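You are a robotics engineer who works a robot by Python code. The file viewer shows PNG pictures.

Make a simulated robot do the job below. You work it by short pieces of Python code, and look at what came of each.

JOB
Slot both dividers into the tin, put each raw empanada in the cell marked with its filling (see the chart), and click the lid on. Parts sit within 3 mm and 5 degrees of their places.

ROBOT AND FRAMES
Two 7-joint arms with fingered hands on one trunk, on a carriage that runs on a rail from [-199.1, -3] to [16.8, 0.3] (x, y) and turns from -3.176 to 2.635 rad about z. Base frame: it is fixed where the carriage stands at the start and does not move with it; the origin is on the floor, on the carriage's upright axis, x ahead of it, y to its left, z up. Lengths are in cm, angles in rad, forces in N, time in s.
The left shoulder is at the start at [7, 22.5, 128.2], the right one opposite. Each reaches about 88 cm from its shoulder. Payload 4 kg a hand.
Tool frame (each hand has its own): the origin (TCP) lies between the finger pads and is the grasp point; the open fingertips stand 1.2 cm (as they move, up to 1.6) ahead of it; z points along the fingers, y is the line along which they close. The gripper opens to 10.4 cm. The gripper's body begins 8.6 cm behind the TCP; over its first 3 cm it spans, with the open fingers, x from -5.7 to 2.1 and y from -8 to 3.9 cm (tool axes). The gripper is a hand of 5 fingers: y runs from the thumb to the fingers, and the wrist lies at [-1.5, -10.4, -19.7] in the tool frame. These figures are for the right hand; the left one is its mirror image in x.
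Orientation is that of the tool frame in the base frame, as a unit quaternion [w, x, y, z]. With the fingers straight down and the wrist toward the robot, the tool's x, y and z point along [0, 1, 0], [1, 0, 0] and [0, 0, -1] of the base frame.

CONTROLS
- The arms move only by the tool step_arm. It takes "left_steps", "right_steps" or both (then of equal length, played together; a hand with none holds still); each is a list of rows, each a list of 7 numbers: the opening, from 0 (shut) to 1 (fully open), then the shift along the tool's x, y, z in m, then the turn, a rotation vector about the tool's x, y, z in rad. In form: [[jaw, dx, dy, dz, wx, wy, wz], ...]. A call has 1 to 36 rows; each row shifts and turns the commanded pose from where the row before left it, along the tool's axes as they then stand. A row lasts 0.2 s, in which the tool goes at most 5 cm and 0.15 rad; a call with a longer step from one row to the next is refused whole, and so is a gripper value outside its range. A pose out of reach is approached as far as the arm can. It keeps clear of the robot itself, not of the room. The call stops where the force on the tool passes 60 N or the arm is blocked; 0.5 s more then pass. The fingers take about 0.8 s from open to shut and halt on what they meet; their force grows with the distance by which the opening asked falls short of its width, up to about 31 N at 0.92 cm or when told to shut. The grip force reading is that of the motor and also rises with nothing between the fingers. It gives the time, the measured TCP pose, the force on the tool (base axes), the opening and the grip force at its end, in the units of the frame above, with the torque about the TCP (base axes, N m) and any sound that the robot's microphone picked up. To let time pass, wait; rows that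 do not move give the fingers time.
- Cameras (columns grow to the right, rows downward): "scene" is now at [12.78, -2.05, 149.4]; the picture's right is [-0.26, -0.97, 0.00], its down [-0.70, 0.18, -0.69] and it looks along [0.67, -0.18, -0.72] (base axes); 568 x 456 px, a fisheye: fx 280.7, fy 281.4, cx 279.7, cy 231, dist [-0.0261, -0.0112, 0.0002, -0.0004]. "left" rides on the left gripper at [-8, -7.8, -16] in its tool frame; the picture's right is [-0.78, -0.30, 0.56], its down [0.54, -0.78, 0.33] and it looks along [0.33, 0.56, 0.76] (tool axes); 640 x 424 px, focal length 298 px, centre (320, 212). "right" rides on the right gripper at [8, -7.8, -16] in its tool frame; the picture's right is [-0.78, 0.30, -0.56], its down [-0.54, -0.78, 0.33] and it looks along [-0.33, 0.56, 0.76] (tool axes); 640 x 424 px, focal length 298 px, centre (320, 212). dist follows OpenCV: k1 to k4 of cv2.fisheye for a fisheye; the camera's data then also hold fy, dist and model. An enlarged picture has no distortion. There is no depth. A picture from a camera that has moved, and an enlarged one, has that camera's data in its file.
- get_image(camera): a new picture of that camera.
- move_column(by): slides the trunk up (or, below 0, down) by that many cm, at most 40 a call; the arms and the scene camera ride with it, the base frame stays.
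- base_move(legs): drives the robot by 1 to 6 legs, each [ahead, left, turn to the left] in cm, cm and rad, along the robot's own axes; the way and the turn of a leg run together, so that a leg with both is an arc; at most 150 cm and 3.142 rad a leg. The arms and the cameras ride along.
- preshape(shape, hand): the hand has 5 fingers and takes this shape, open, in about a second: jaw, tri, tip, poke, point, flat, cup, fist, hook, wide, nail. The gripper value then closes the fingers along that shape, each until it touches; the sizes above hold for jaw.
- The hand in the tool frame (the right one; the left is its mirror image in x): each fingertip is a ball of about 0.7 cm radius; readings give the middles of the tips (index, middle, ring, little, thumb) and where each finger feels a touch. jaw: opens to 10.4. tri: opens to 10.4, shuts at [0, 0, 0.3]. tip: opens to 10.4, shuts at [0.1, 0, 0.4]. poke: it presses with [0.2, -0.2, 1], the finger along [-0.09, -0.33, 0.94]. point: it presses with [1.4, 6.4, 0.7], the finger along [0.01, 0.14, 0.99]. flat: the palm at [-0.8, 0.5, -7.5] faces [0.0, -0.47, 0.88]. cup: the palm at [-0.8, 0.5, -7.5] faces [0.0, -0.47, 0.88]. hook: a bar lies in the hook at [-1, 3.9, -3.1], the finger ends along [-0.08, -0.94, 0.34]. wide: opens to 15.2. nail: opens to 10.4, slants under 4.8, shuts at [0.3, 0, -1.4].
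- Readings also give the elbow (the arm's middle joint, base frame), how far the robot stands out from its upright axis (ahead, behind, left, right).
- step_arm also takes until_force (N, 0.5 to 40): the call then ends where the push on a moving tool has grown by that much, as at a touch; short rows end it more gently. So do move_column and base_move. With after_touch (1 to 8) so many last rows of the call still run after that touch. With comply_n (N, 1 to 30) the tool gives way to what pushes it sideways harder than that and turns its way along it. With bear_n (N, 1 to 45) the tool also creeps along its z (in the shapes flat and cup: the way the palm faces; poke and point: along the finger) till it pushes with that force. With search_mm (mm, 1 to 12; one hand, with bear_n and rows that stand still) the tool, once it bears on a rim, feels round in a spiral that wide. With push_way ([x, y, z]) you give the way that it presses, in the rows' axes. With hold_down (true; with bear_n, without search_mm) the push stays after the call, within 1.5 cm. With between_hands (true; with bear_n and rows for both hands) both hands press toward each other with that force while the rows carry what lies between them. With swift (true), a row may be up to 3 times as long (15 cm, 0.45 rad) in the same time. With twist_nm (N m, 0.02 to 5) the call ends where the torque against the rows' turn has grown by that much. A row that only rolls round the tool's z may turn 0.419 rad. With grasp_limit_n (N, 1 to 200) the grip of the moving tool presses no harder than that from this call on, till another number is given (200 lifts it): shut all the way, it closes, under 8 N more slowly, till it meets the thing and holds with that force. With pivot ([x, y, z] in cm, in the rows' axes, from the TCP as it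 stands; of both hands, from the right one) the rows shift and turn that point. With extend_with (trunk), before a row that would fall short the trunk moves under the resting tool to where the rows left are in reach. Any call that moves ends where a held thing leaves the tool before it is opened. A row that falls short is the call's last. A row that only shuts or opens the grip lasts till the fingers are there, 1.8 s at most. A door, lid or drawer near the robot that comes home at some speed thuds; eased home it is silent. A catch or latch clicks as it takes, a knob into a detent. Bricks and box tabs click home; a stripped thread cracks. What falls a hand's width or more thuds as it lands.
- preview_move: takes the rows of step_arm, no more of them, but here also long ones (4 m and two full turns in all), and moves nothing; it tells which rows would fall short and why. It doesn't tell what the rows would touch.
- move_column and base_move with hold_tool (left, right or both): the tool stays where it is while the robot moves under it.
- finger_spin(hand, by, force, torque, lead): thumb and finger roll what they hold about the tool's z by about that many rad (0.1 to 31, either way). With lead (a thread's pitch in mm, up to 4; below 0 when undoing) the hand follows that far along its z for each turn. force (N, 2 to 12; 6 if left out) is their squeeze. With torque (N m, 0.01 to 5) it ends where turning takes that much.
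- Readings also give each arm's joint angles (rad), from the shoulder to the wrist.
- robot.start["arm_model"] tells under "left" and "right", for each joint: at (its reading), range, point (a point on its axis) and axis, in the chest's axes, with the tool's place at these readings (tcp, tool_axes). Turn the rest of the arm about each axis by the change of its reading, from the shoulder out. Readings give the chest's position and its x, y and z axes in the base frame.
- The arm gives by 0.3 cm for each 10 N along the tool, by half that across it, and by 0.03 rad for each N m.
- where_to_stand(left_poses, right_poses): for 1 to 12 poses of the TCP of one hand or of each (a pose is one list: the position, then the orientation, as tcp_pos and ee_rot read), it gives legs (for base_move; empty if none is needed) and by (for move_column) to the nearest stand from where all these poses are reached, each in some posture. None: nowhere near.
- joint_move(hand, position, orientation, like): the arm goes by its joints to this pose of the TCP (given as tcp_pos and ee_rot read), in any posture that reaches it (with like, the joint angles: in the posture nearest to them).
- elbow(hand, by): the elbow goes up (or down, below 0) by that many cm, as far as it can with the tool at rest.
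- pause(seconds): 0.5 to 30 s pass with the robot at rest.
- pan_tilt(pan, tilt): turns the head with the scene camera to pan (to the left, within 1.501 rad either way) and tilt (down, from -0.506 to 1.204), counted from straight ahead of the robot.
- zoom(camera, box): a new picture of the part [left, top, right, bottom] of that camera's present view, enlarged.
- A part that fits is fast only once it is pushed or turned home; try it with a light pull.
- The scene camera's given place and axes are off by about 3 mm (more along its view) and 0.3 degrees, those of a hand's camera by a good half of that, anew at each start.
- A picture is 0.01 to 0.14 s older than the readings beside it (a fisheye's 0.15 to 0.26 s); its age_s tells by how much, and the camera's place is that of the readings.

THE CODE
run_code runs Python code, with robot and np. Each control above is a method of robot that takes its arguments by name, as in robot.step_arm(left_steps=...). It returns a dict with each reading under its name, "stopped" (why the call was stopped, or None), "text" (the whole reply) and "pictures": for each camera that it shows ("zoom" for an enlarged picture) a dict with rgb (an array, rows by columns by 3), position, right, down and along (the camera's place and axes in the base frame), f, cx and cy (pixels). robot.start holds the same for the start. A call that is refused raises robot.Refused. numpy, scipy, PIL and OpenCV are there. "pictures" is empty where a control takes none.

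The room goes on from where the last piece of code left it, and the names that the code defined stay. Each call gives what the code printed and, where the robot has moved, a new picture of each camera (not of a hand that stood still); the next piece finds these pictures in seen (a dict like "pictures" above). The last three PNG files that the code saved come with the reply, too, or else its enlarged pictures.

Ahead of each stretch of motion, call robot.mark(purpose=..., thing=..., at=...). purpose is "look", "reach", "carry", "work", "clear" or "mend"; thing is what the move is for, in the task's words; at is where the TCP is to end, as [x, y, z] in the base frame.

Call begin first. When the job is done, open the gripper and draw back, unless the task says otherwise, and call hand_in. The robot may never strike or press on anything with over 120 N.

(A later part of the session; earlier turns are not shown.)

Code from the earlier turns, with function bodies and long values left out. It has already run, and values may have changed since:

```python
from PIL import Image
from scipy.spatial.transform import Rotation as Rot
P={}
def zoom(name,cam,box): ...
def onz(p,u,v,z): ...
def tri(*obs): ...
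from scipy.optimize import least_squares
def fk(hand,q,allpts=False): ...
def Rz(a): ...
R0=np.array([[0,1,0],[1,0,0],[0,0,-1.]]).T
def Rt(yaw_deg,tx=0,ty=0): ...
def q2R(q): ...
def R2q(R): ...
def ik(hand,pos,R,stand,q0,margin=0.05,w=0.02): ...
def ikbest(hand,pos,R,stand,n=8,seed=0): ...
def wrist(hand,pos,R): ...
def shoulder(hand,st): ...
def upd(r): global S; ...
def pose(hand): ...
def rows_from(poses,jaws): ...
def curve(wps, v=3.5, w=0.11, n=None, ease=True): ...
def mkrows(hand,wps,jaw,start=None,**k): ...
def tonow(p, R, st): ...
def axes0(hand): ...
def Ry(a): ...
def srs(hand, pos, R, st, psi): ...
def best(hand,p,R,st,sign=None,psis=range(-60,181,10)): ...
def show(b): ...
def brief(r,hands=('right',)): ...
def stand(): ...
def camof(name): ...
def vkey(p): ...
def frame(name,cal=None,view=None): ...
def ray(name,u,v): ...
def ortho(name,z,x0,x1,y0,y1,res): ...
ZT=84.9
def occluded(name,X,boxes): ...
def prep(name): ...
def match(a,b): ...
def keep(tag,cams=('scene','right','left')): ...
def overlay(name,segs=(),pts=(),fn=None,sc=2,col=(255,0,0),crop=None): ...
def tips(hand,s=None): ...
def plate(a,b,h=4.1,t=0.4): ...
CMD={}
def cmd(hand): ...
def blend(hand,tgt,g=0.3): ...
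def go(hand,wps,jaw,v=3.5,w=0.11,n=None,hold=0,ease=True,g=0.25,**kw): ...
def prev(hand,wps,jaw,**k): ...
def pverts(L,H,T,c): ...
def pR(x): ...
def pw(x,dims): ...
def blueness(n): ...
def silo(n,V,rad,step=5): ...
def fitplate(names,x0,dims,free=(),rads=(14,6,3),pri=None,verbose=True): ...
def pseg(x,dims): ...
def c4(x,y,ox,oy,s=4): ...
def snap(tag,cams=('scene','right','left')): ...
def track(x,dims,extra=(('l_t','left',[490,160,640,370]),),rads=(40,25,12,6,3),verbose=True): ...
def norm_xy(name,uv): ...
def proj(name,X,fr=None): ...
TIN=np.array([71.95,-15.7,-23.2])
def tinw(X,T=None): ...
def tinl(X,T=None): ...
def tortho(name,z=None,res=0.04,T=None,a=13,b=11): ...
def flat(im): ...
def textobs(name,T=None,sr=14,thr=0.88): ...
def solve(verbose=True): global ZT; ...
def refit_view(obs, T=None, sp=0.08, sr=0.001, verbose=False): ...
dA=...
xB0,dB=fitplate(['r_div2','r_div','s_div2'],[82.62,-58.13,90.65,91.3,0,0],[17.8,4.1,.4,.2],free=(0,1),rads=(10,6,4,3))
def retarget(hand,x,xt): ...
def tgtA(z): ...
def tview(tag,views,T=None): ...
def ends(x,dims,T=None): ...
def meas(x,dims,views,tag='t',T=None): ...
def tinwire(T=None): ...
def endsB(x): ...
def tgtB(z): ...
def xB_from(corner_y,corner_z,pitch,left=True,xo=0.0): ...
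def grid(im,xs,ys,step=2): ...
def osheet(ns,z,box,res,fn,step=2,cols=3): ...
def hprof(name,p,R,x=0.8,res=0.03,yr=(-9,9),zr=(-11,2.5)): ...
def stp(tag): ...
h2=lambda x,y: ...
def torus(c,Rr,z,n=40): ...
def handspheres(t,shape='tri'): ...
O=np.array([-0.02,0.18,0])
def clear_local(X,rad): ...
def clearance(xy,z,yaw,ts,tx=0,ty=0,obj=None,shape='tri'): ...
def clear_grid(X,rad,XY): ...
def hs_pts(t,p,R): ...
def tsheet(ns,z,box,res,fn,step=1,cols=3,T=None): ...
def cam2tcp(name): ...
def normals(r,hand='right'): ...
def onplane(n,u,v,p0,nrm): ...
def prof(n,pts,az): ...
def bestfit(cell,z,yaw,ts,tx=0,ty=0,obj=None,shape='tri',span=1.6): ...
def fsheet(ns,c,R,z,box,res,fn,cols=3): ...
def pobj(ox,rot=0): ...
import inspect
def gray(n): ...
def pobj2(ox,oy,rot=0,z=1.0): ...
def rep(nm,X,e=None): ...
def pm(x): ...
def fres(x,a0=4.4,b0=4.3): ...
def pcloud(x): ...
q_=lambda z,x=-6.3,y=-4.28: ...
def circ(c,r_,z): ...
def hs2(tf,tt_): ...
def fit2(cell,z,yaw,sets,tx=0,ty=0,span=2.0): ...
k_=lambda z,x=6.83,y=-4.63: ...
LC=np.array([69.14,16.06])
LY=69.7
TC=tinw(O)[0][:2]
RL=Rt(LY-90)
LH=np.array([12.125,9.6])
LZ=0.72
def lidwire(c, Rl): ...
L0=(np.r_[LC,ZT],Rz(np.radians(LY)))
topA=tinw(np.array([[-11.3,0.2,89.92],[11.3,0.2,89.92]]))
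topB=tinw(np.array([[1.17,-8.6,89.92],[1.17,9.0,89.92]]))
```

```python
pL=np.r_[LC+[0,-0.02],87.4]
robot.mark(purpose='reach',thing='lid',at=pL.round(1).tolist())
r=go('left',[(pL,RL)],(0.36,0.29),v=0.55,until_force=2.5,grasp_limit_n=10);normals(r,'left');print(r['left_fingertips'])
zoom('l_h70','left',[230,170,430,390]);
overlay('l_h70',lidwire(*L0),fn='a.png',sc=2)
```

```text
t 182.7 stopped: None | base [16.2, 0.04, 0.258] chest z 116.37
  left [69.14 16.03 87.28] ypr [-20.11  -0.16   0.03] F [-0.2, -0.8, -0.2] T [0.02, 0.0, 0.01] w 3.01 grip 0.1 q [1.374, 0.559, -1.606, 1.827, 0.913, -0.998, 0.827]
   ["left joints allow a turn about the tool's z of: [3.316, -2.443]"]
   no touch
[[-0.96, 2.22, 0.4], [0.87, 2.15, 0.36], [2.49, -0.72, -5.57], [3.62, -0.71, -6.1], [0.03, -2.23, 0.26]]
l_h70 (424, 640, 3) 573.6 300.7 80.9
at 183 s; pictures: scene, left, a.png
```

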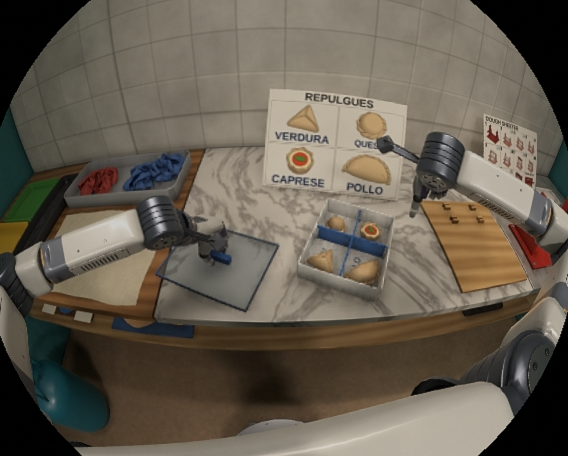

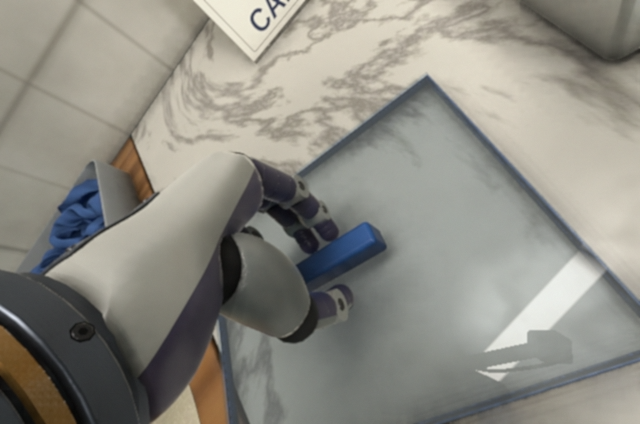

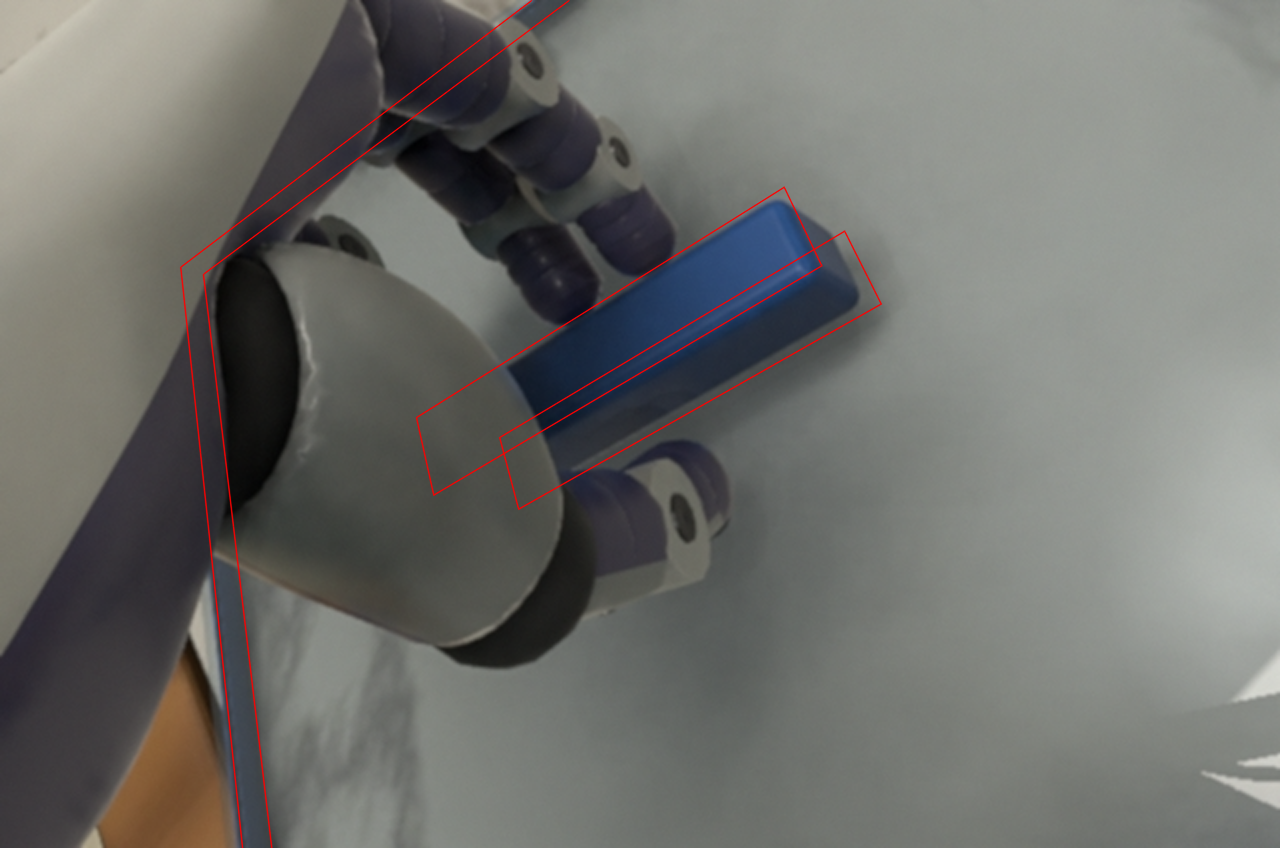

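```python
snap('70')
r=robot.step_arm(left_steps=[[0.0,0,0,0,0,0,0]],grasp_limit_n=10);brief(r,('left',));normals(r,'left')
snap('71')
overlay('left71',lidwire(*L0),fn='a.png',sc=2)
```

```text
t 184.2 stopped: None | base [16.2, 0.04, 0.258] chest z 116.37
  left [69.14 16.01 87.27] ypr [-20.11  -0.16   0.03] F [0.1, 0.5, -0.8] T [-0.02, -0.01, 0.02] w 1.25 grip 9.9 q [1.374, 0.559, -1.606, 1.827, 0.913, -0.997, 0.827]
   ["left joints allow a turn about the tool's z of: [3.316, -2.443]", 'left_mean force: [0.1, 0.05, 0.08]', 'left_touch: [[-0.89, 0.68, 0.44], [0.86, 0.67, 0.38], -, -, [0.01, -0.9, 0.28]]', 'right_mean force: [0.27, 0.03, -0.06]']
    i tip [-0.88, 1.2, 0.4] touch [-0.89, 0.68, 0.44] down-angle 4
    m tip [0.9, 1.23, 0.33] touch [0.86, 0.67, 0.38] down-angle 5
    t tip [0.04, -1.38, 0.34] touch [0.01, -0.9, 0.28] down-angle -7
at 184 s; pictures: scene, left, a.png
```

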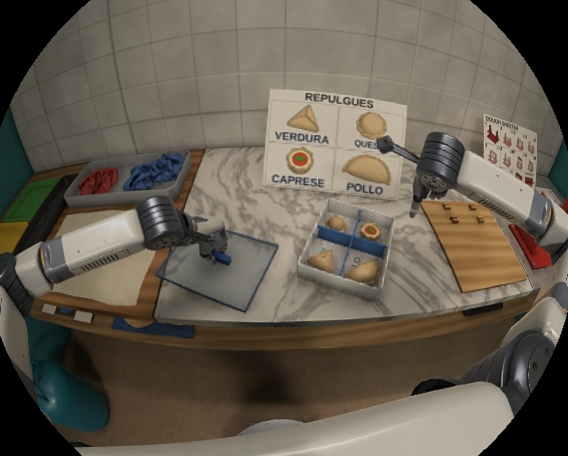

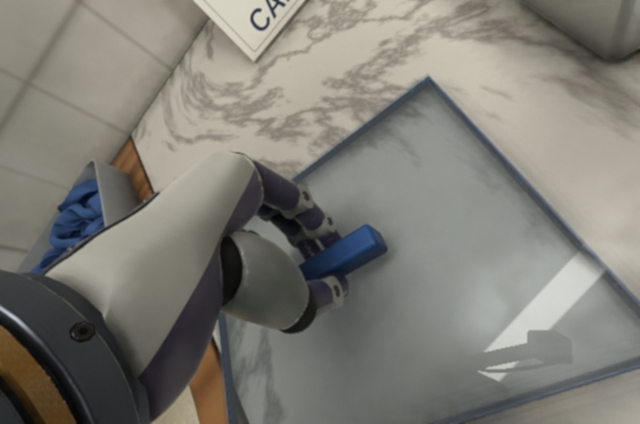

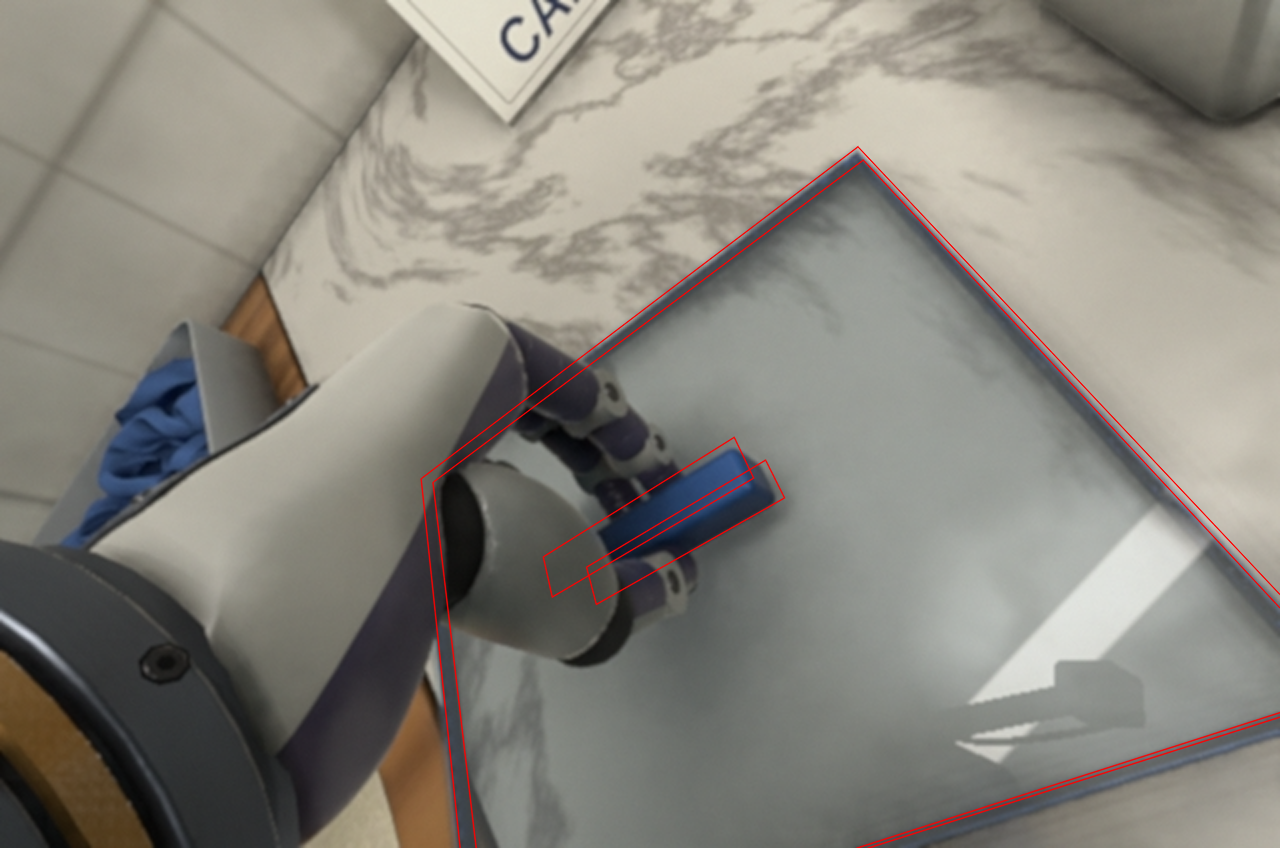

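```python
vs=[('s_t','scene',[295,195,400,305]),('s_q1','scene',[270,175,345,250]),('s_q2','scene',[345,175,420,250]),('s_q3','scene',[270,250,345,325]),('s_q4','scene',[345,250,420,325]),('s_lid','scene',[150,205,290,320])]
ns=tview('72',vs)
for k,b in (('a',[340,40,520,160]),('b',[490,200,640,424]),('c',[200,290,420,424]),('d',[400,300,640,424])):
    P['l_e72'+k]=robot.zoom(camera='left',box=b)['pictures']['zoom']
P['l_f72']=robot.get_image(camera='left')['pictures']['left']
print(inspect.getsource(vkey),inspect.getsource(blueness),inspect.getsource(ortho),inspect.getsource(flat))
Image.fromarray(np.concatenate([np.concatenate([P['l_e72a']['rgb'],P['l_e72b']['rgb']],1),np.concatenate([P['l_e72c']['rgb'],P['l_e72d']['rgb']],1)],0)).save('a.png')
overlay('s_lid72',[],fn='b.png',sc=2)
```

```text
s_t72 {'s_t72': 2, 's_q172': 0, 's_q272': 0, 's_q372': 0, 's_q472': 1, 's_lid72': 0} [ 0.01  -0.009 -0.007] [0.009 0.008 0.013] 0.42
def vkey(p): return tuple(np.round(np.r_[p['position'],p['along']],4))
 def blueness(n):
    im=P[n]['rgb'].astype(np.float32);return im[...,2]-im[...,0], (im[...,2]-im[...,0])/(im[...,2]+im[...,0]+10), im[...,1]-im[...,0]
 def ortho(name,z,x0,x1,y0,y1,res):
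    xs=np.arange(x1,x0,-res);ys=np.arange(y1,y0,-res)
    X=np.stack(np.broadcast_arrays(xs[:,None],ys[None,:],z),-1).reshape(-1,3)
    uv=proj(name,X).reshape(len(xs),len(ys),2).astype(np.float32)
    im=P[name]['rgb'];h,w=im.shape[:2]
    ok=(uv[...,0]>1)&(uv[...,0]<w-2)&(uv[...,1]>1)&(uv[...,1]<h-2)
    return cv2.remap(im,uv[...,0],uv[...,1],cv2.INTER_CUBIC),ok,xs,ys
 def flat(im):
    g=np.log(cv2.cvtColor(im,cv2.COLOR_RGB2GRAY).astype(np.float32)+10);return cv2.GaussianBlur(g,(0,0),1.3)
at 184 s; pictures: a.png, b.png
```

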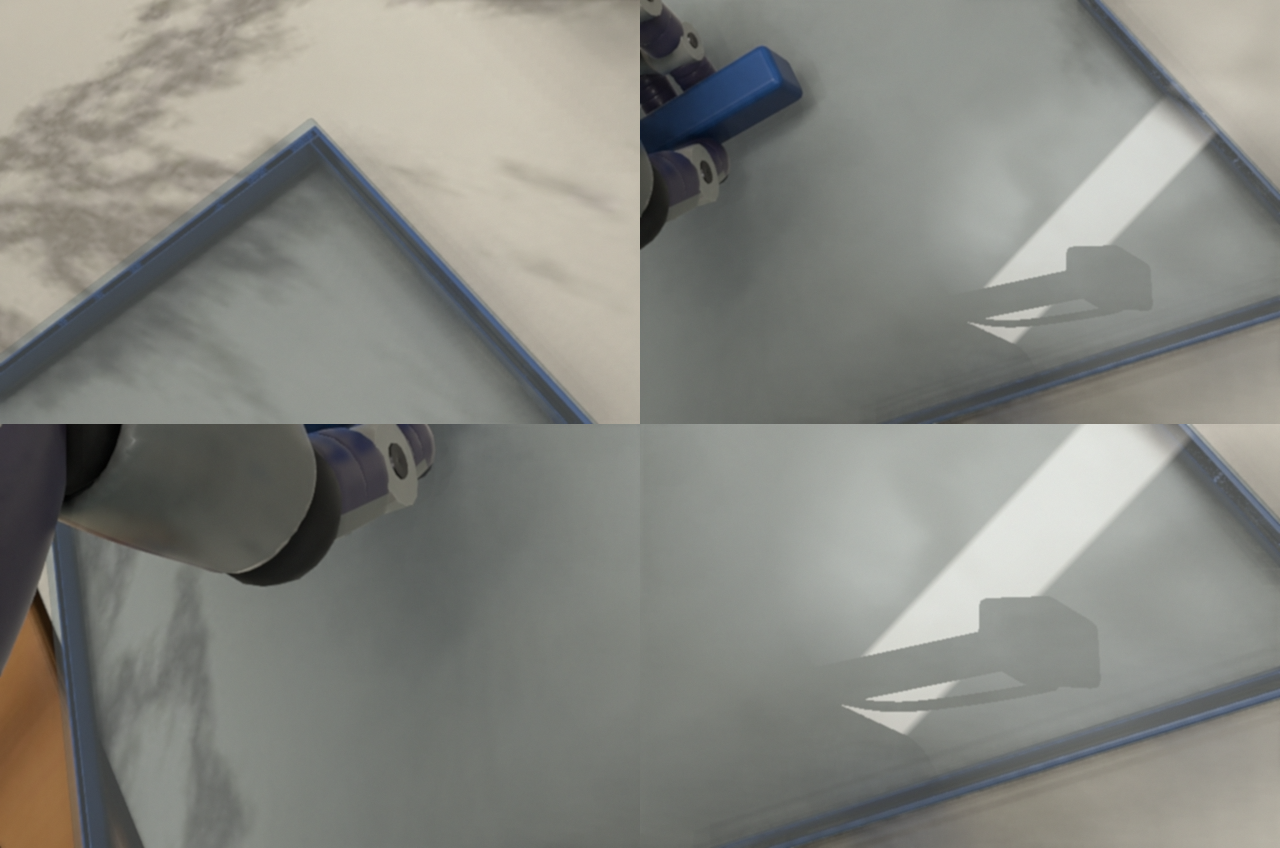

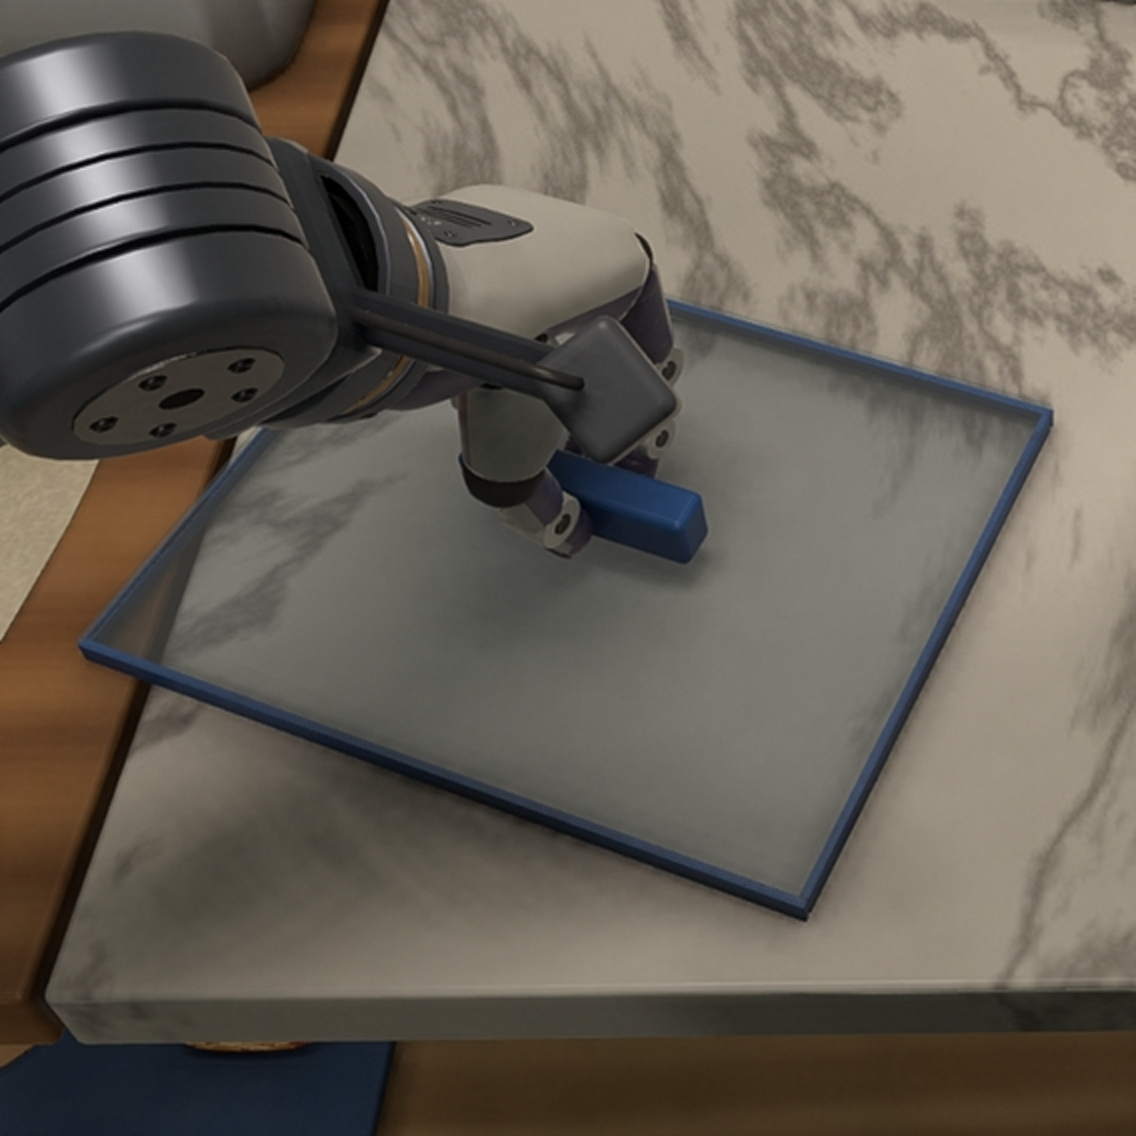

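```python
from scipy.spatial import ConvexHull
from scipy.ndimage import map_coordinates, gaussian_filter1d
def lR(x): return Rot.from_euler('ZYX',x[3:6],degrees=True).as_matrix()
def lverts(x,dm):
    q=np.array([[1,1],[1,-1],[-1,-1],[-1,1]],float)*dm[:2]
    return np.r_[np.c_[q,np.zeros(4)],np.c_[q,np.full(4,dm[2])]]@lR(x).T+x[:3]
def lsil(n,V,rad,step=6,minb=8):
    uv=proj(n,V);hv=ConvexHull(uv).vertices;im=P[n]['rgb'].astype(np.float32);b=im[...,2]-im[...,0];gr=im[...,1]-im[...,0];h,w=b.shape;out=[]
    for i,j in zip(hv,np.roll(hv,-1)):
        if np.linalg.norm(V[i]-V[j])<5: continue
        d=uv[j]-uv[i];l=np.linalg.norm(d);d/=l;nn=np.array([d[1],-d[0]])
        for s in np.arange(8,l-8,step):
            c=uv[i]+d*s;ts=np.arange(-rad-4,rad+4.01,.25);q=c+ts[:,None]*nn
            if q.min()<3 or q[:,0].max()>w-4 or q[:,1].max()>h-4: continue
            pb=np.mean([map_coordinates(b,(q+k*d).T[::-1],order=1) for k in (-2,-1,0,1,2)],0)
            pg=map_coordinates(gr,q.T[::-1],order=1)
            g=gaussian_filter1d(pb,3,order=1)*4;m=16+g[16:-16].argmin()
            if g[m]>-2.5 or m<=16 or m>=len(ts)-17 or pb[m-14:m].max()<minb or pg[m-14:m].max()<5 or pb[m+14]>3 or pb[m+14]<-45: continue
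            dm_=.5*(g[m-1]-g[m+1])/(g[m-1]-2*g[m]+g[m+1]);out.append((i,j,c+nn*(ts[m]+.25*dm_)))
    return out
def fitlid(names,x0,dm,free=(),rads=(12,5,3),pri=(1,1,1,5,5,5),verbose=True,minb=8):
    x=np.array(x0,float);x0=x.copy();dm=np.array(dm,float);free=list(free)
    for rad in rads:
        ob={n:lsil(n,lverts(x,dm),rad,minb=minb) for n in names}
        ob={n:tuple(np.array([a[k] for a in o]) for k in range(3)) for n,o in ob.items() if o}
        def f(y):
            d2=dm.copy();d2[free]=y[6:];V=lverts(y,d2);res=[]
            for n,(I,J,Q) in ob.items():
                uv=proj(n,V);d=uv[J]-uv[I];d/=np.linalg.norm(d,axis=1)[:,None];e=Q-uv[I];res.append(e[:,0]*d[:,1]-e[:,1]*d[:,0])
            res.append((y[:6]-x0)/np.array(pri));return np.concatenate(res)
        s=least_squares(f,np.r_[x,dm[free]],loss='soft_l1',f_scale=0.5);x=s.x[:6];dm[free]=s.x[6:]
    if verbose:
        k=0;o={}
        for n,(I,J,Q) in ob.items(): o[n]=(len(I),len(set(zip(I%4,J%4))),round(float(np.median(np.abs(s.fun[k:k+len(I)]))),2));k+=len(I)
        print(x.round(3),dm.round(3),o)
    return x,dm
x0=np.r_[LC+[-0.15,0.05],ZT,LY,0,0];DL=np.array([12.125,9.6,0.72]);flatp=(1,1,1e-4,5,1e-4,1e-4)
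xs_,ds_=fitlid(['s_lid72'],x0,DL,free=(0,1),pri=flatp)
xl_,dl_=fitlid(['l_e72a','l_e72b','l_e72c','l_e72d','l_f72'],x0,DL,free=(0,1),pri=flatp)
x1=np.r_[LC,ZT,LY,0,0]
fitlid(['s_La','s_Lb','s_Lc','s_Ld','s_lid67'],x1,DL,free=(0,1),pri=flatp);
fitlid(['l_La','l_Lb','l_Lc','l_lid67'],x1,DL,free=(0,1),pri=flatp);
fitlid(['s_La','s_Lb','s_Lc','s_Ld','s_lid67','l_La','l_Lb','l_Lc','l_lid67'],x1,DL,free=(0,1,2),pri=flatp);
```

```text
[69.077 16.207 85.125 69.494 -0.    -0.   ] [12.17   9.668  0.72 ] {'s_lid72': (105, 4, 0.08)}
[69.022 16.259 85.125 69.623 -0.     0.   ] [12.151  9.662  0.72 ] {'l_e72a': (128, 2, 0.08), 'l_e72b': (94, 2, 0.1), 'l_e72c': (40, 1, 0.13), 'l_e72d': (98, 2, 0.14), 'l_f72': (107, 4, 0.57)}
[69.198 16.143 85.125 69.512 -0.    -0.   ] [12.153  9.678  0.72 ] {'s_La': (106, 2, 0.19), 's_Lb': (48, 1, 0.12), 's_Ld': (86, 2, 0.13), 's_lid67': (96, 4, 0.1)}
[69.127 16.094 85.125 69.686  0.     0.   ] [12.162  9.674  0.72 ] {'l_La': (89, 2, 0.1), 'l_Lb': (86, 2, 0.06), 'l_Lc': (74, 2, 0.09), 'l_lid67': (160, 4, 0.39)}
[69.14  16.091 85.125 69.581 -0.     0.   ] [12.151  9.648  0.805] {'s_La': (106, 2, 0.18), 's_Lb': (48, 1, 0.36), 's_Ld': (85, 2, 0.39), 's_lid67': (98, 4, 0.43), 'l_La': (90, 2, 0.7), 'l_Lb': (84, 2, 0.3), 'l_Lc': (73, 2, 0.22), 'l_lid67': (158, 4, 0.32)}
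at 184 s; pictures: none, as the robot has not moved
```

```python
DL=np.array([12.16,9.67,0.72])
p,R=pose('left');xl0=0.5*(xs_+xl_)
INH=((xl0[:3]-p)@R, R.T@lR(xl0));print(INH[0])
def lidguess(hand='left'):
    p,R=pose(hand);return np.r_[p+R@INH[0],Rot.from_matrix(R@INH[1]).as_euler('ZYX',degrees=True)]
robot.mark(purpose='carry',thing='lid onto the tin',at=[72.0,-15.5,92.0])
p,R=cmd('left')
ps=[(p+[0,0,z],R) for z in (0,0.4,1.4,3.0,4.8,6.3,7.1,7.3)]
r=robot.step_arm(left_steps=rows_from(ps,[0.0]*7),grasp_limit_n=10);brief(r,('left',));normals(r,'left');CMD['left']=None
for k,b in (('a',[340,40,520,160]),('b',[490,200,640,424]),('c',[200,290,420,424]),('d',[400,300,640,424])):
    P['l_e73'+k]=robot.zoom(camera='left',box=b)['pictures']['zoom']
P['s_lid73']=robot.zoom(camera='scene',box=[130,180,300,330])['pictures']['zoom']
print(lidguess())
x,_=fitlid(['l_e73a','l_e73b','l_e73c','l_e73d'],lidguess(),DL);x,_=fitlid(['s_lid73','l_e73a','l_e73b','l_e73c','l_e73d'],x,DL)
overlay('s_lid73',lidwire(x[:3],lR(x))[:2],fn='a.png')
```

```text
[ 0.177 -0.168  2.145]
t 185.9 stopped: None | base [16.2, 0.04, 0.258] chest z 116.0
  left [69.01 16.08 94.71] ypr [-20.11  -0.16   0.03] F [-0.3, 0.9, -1.7] T [-0.02, -0.01, 0.0] w 1.24 grip 9.7 q [1.508, 0.569, -1.545, 1.864, 1.077, -1.093, 0.791]
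   ["left joints allow a turn about the tool's z of: [3.316, -2.618]", 'left_touch: [[-0.83, 0.69, 0.38], [0.89, 0.79, 0.41], -, -, [-0.1, -0.89, 0.31]]']
    i tip [-0.88, 1.2, 0.4] touch [-0.83, 0.69, 0.38] down-angle -2
    m tip [0.9, 1.23, 0.33] touch [0.89, 0.79, 0.41] down-angle 10
    t tip [0.04, -1.38, 0.34] touch [-0.1, -0.89, 0.31] down-angle -3
[68.919 16.303 92.565 69.558 -0.     0.   ]
[69.093 16.146 92.414 69.009  0.049  0.711] [12.16  9.67  0.72] {'l_e73a': (128, 2, 0.06), 'l_e73b': (93, 2, 0.09), 'l_e73c': (52, 1, 0.04), 'l_e73d': (94, 2, 0.08)}
[69.082 16.143 92.403 69.046 -0.069  0.519] [12.16  9.67  0.72] {'s_lid73': (56, 3, 0.8), 'l_e73a': (128, 2, 0.12), 'l_e73b': (92, 2, 0.12), 'l_e73c': (51, 1, 0.21), 'l_e73d': (95, 2, 0.13)}
at 186 s; pictures: scene, left, a.png
```

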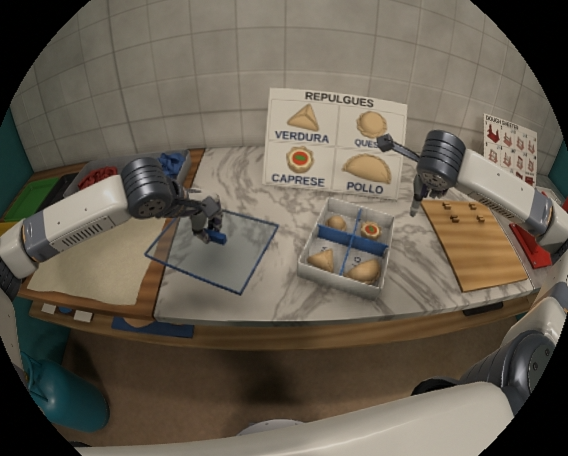

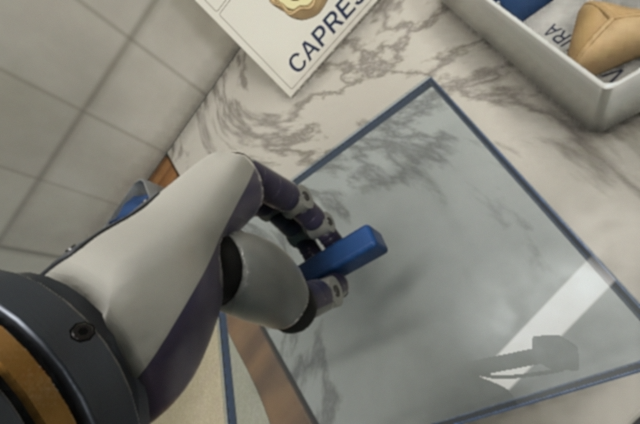

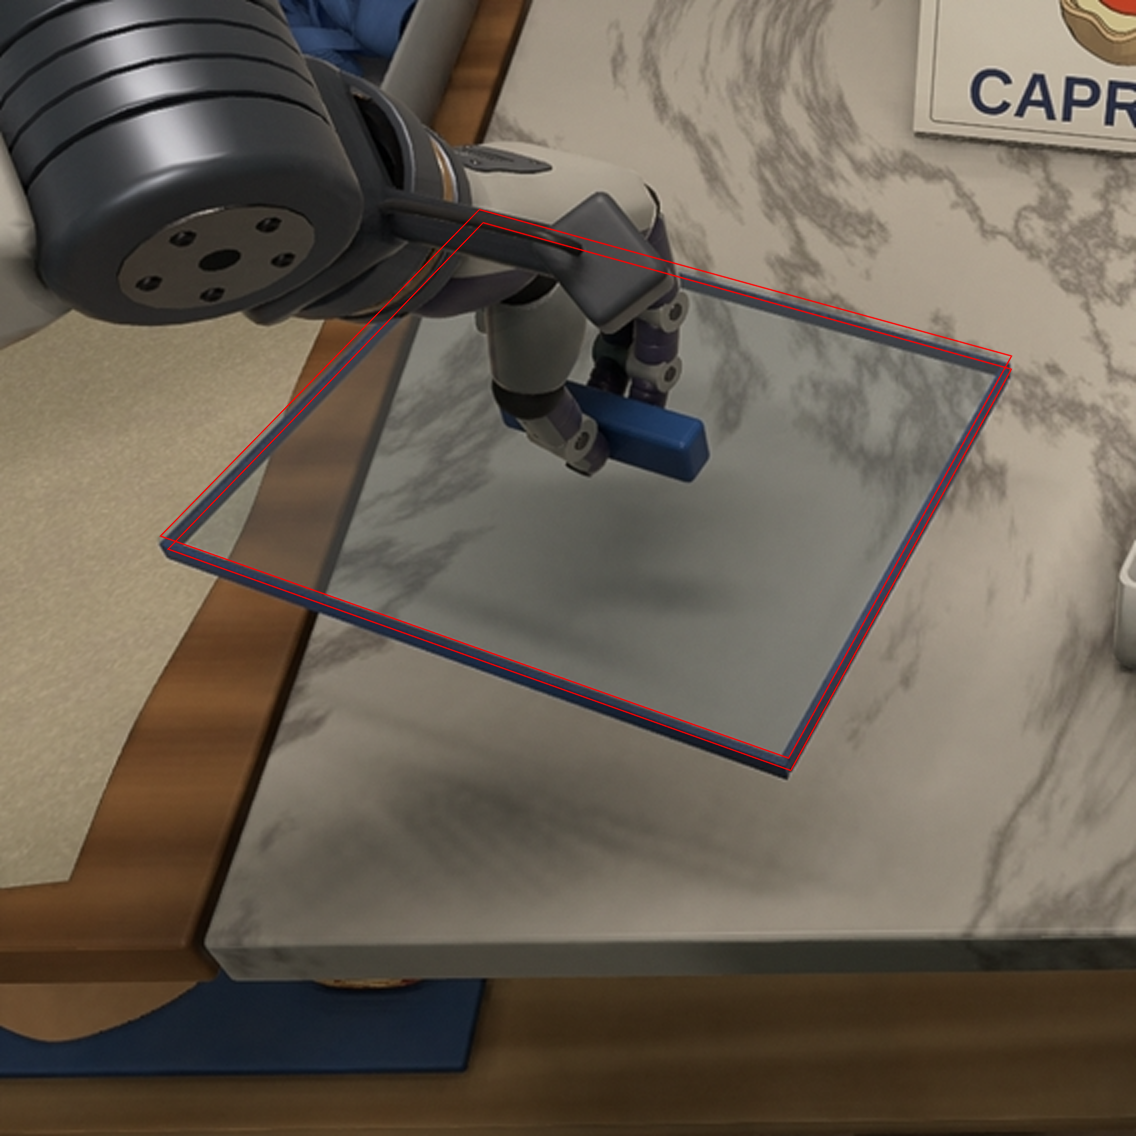

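```python
r=robot.base_move(legs=[[0,0,-0.46]]);brief(r,('left','right'));normals(r,'left')
CMD['left']=None;CMD['right']=None
```

```text
t 187.5 stopped: None | base [16.14, 0.3, -0.2] chest z 115.93
  left [70.67 -9.08 94.63] ypr [-46.46   0.06   0.15] F [-1.3, 0.1, -2.4] T [0.02, -0.03, -0.03] w 1.24 grip 9.7 q [1.51, 0.567, -1.545, 1.866, 1.077, -1.094, 0.792]
  right [ 54.5  -52.49 100.14] ypr [-62.63  -7.68   0.02] F [0.0, 0.1, -0.2] T [0.0, -0.07, 0.0] w 5.74 grip 0.0 q [1.588, 1.414, -1.517, 2.187, 0.831, -1.681, 1.602]
   ['left_touch: [[-0.92, 0.67, 0.45], [0.89, 0.68, 0.41], -, -, [0.03, -0.89, 0.32]]']
    i tip [-0.88, 1.2, 0.4] touch [-0.92, 0.67, 0.45] down-angle 5
    m tip [0.9, 1.23, 0.33] touch [0.89, 0.68, 0.41] down-angle 8
    t tip [0.04, -1.38, 0.34] touch [0.03, -0.89, 0.32] down-angle -2
at 187 s; pictures: scene, right, left
```

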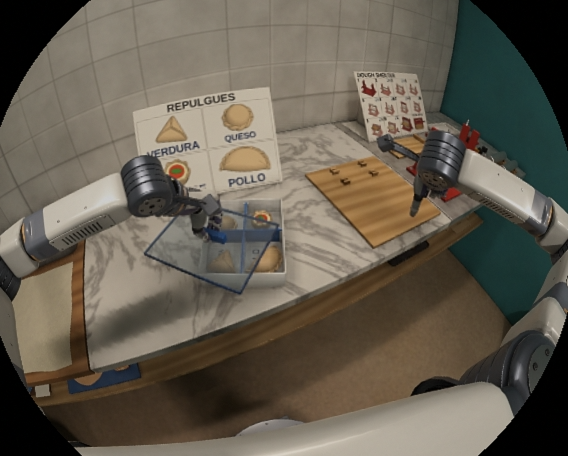

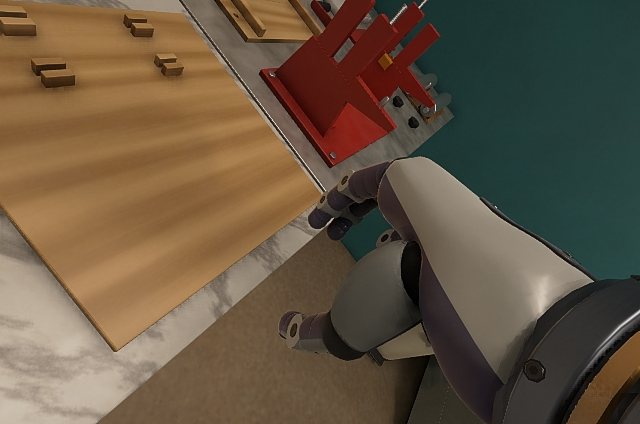

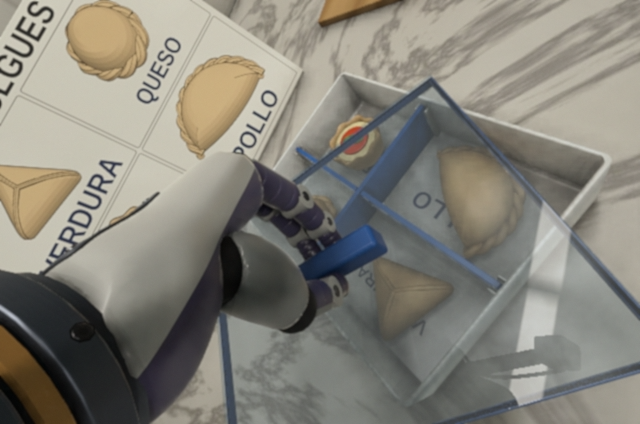

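```python
LB=(('a',[340,40,520,160]),('b',[490,200,640,424]),('c',[200,290,420,424]),('d',[400,300,640,424]))
def lzooms(tag,boxes=LB):
    for k,b in boxes: P['l_e'+tag+k]=robot.zoom(camera='left',box=b)['pictures']['zoom']
    return ['l_e'+tag+k for k,b in boxes]
ns=lzooms('74');P['s_t74']=robot.zoom(camera='scene',box=[140,180,300,310])['pictures']['zoom'];snap('74')
x,_=fitlid(ns,lidguess(),DL);p,R=pose('left');INH=((x[:3]-p)@R,R.T@lR(x));print(INH[0],Rot.from_matrix(R@INH[1]).as_euler('ZYX',degrees=True))
overlay('s_t74',tinwire()+lidwire(x[:3],lR(x))[:2],fn='a.png');overlay('left74',tinwire()+lidwire(x[:3],lR(x))[:2],fn='b.png')
def lidtcp(c,yaw,pitch=0,roll=0):
    Rw=lR([0,0,0,yaw,pitch,roll])@INH[1].T;return np.array(c)-Rw@INH[0],Rw
hv=lidtcp(np.r_[TC,91.35],TIN[2]);print(hv[0],Rot.from_matrix(hv[1]@R0.T).as_euler('ZYX',degrees=True))
wps=[lidtcp(np.r_[TC+[-0.3,1.0],92.3],-12),hv]
rows=mkrows('left',wps+[lidtcp(np.r_[TC,89.0],TIN[2])],0.0,v=2,w=0.1);print(len(rows),robot.preview_move(left_steps=rows)['text'])
```

```text
[70.583 -8.968 92.412 42.47   0.125  0.939] [12.16  9.67  0.72] {'l_e74a': (120, 2, 0.12), 'l_e74b': (90, 2, 0.1), 'l_e74c': (53, 1, 0.1), 'l_e74d': (96, 2, 0.08)}
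[ 0.008 -0.139  2.218] [42.47   0.125  0.939]
[ 71.946 -15.617  93.57 ] [-112.13    -0.877    0.256]
15 every row is in reach
left fingertips at the last pose, as now bent (base frame): [[70.5, -16.4, 90.9], [72.2, -17.0, 90.9], [74.3, -16.0, 97.9], [75.5, -16.3, 98.3], [72.3, -14.3, 90.9]]
at 187 s; pictures: scene, a.png, b.png
```

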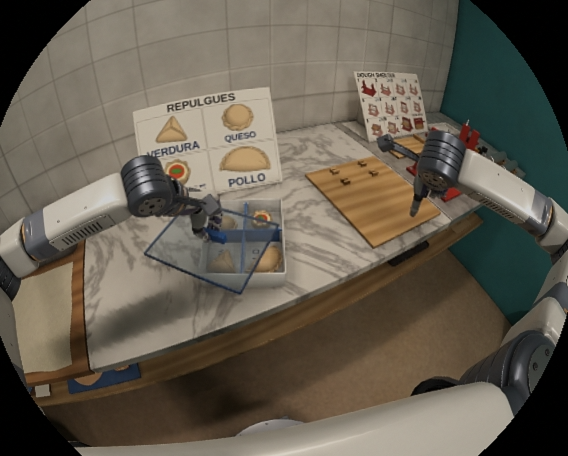

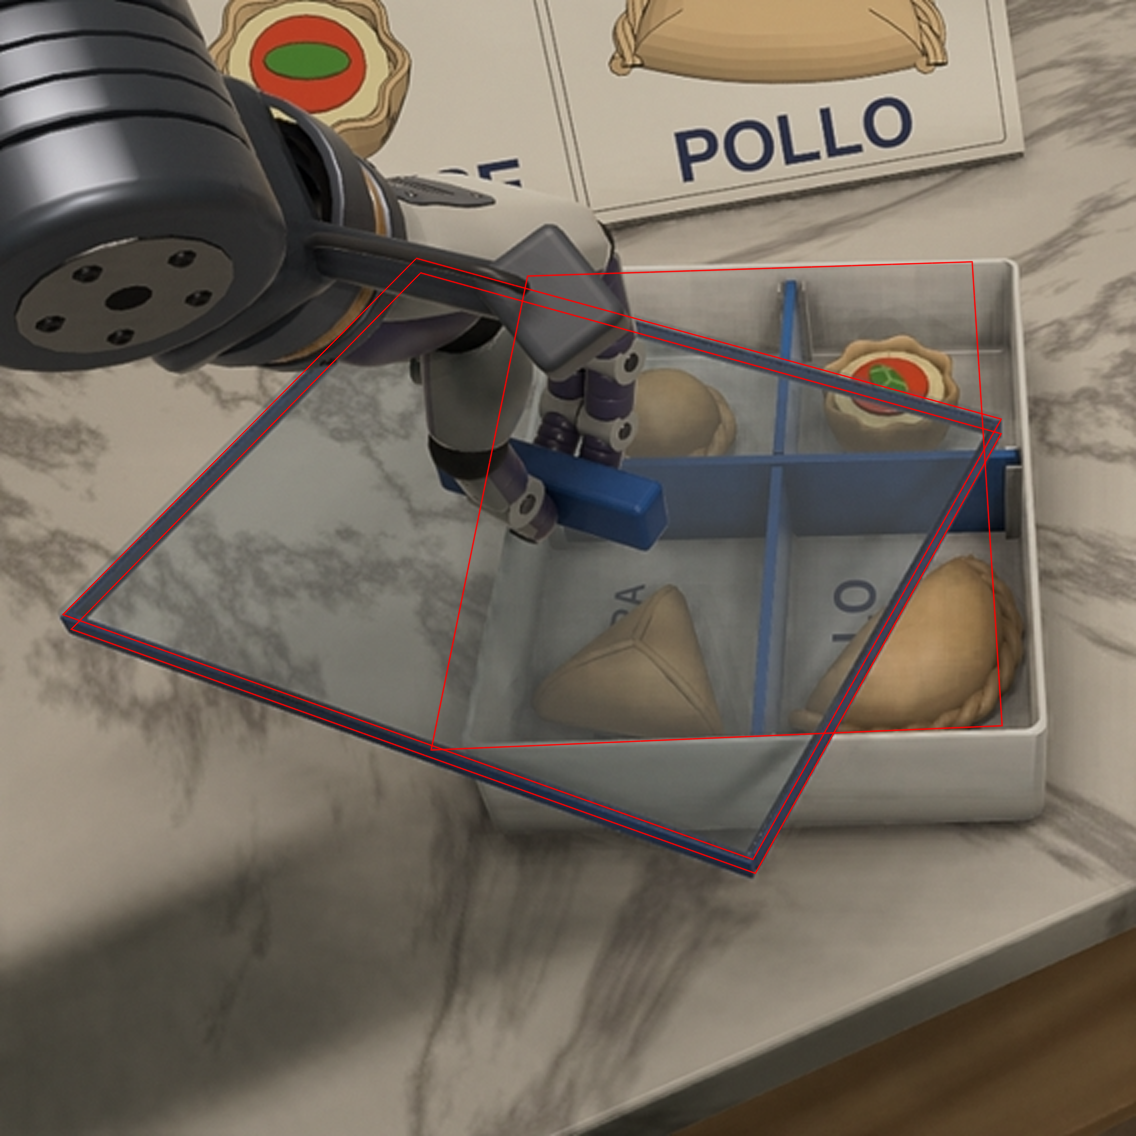

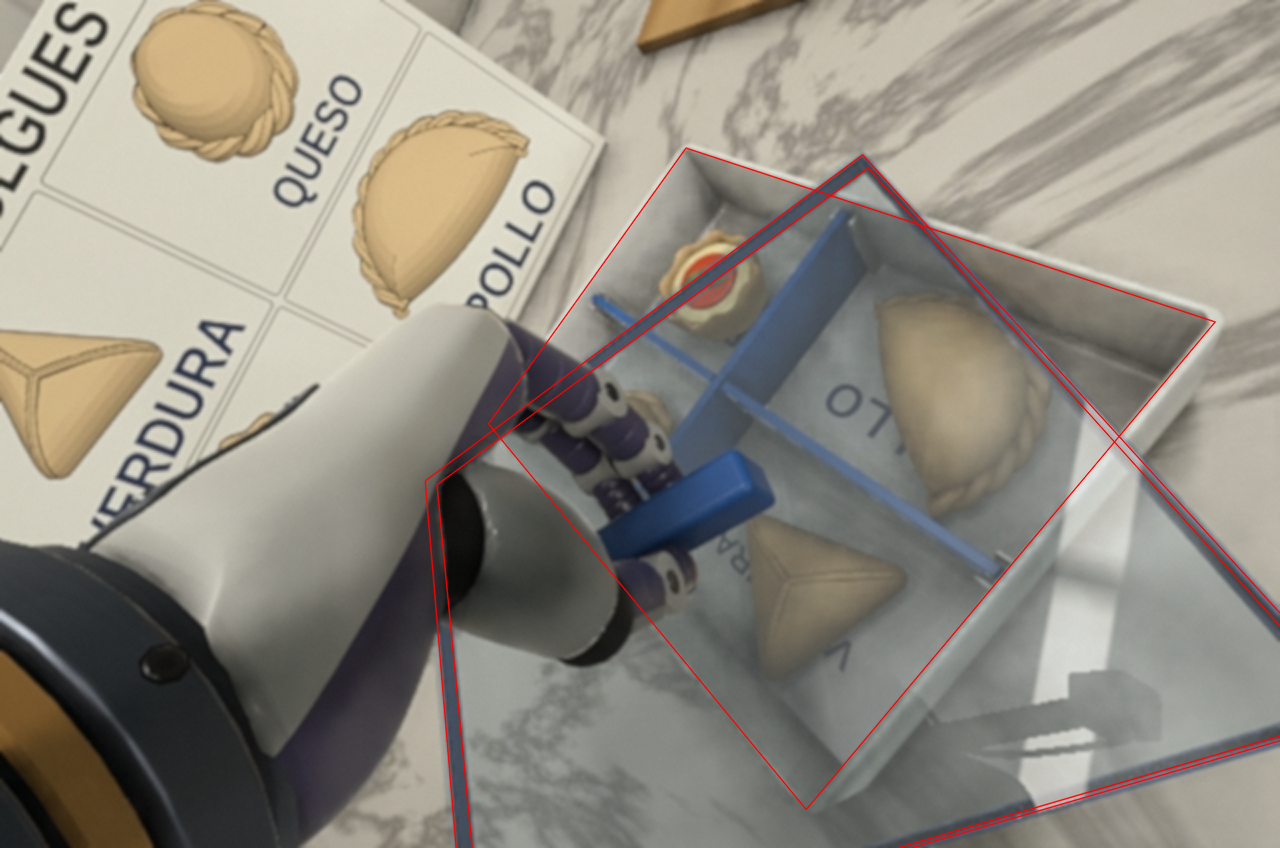

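```python
r=go('left',wps,0.0,v=2,w=0.1,hold=2,grasp_limit_n=10);normals(r,'left')
ns=lzooms('75');P['s_t75']=robot.zoom(camera='scene',box=[190,185,305,300])['pictures']['zoom'];snap('75')
x,_=fitlid(ns,lidguess(),DL)
overlay('s_t75',tinwire()+lidwire(x[:3],lR(x))[:2],fn='a.png');overlay('left75',tinwire()+lidwire(x[:3],lR(x))[:2],fn='b.png')
print(tinl(x[:3])-O)
```

```text
t 190.7 stopped: None | base [16.14, 0.3, -0.2] chest z 116.04
  left [ 71.88 -15.62  93.66] ypr [-112.26   -1.15    0.11] F [0.5, -0.3, -1.7] T [-0.01, 0.01, 0.01] w 1.24 grip 10.5 q [1.407, 0.276, -1.375, 1.21, 1.883, -1.22, -0.922]
   ["left joints allow a turn about the tool's z of: [1.047, -3.665]", 'left_mean force: [0.18, 0.46, -1.77]', 'left_touch: [[-0.99, 0.69, 0.41], [0.97, 0.77, 0.41], -, -, [0.04, -0.82, 0.34]]', 'right_mean force: [-0.24, -0.23, 0.62]']
    i tip [-0.88, 1.2, 0.4] touch [-0.99, 0.69, 0.41] down-angle 1
    m tip [0.9, 1.23, 0.33] touch [0.97, 0.77, 0.41] down-angle 10
    t tip [0.04, -1.38, 0.34] touch [0.04, -0.82, 0.34] down-angle 0
[ 72.036 -15.722  91.263 -23.258   0.261  -0.011] [12.16  9.67  0.72] {'l_e75a': (128, 2, 0.14), 'l_e75b': (91, 2, 0.13), 'l_e75c': (53, 1, 0.07), 'l_e75d': (95, 2, 0.08)}
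[[ 0.107 -0.166 91.263]]
at 191 s; pictures: scene, left, a.png, b.png
```

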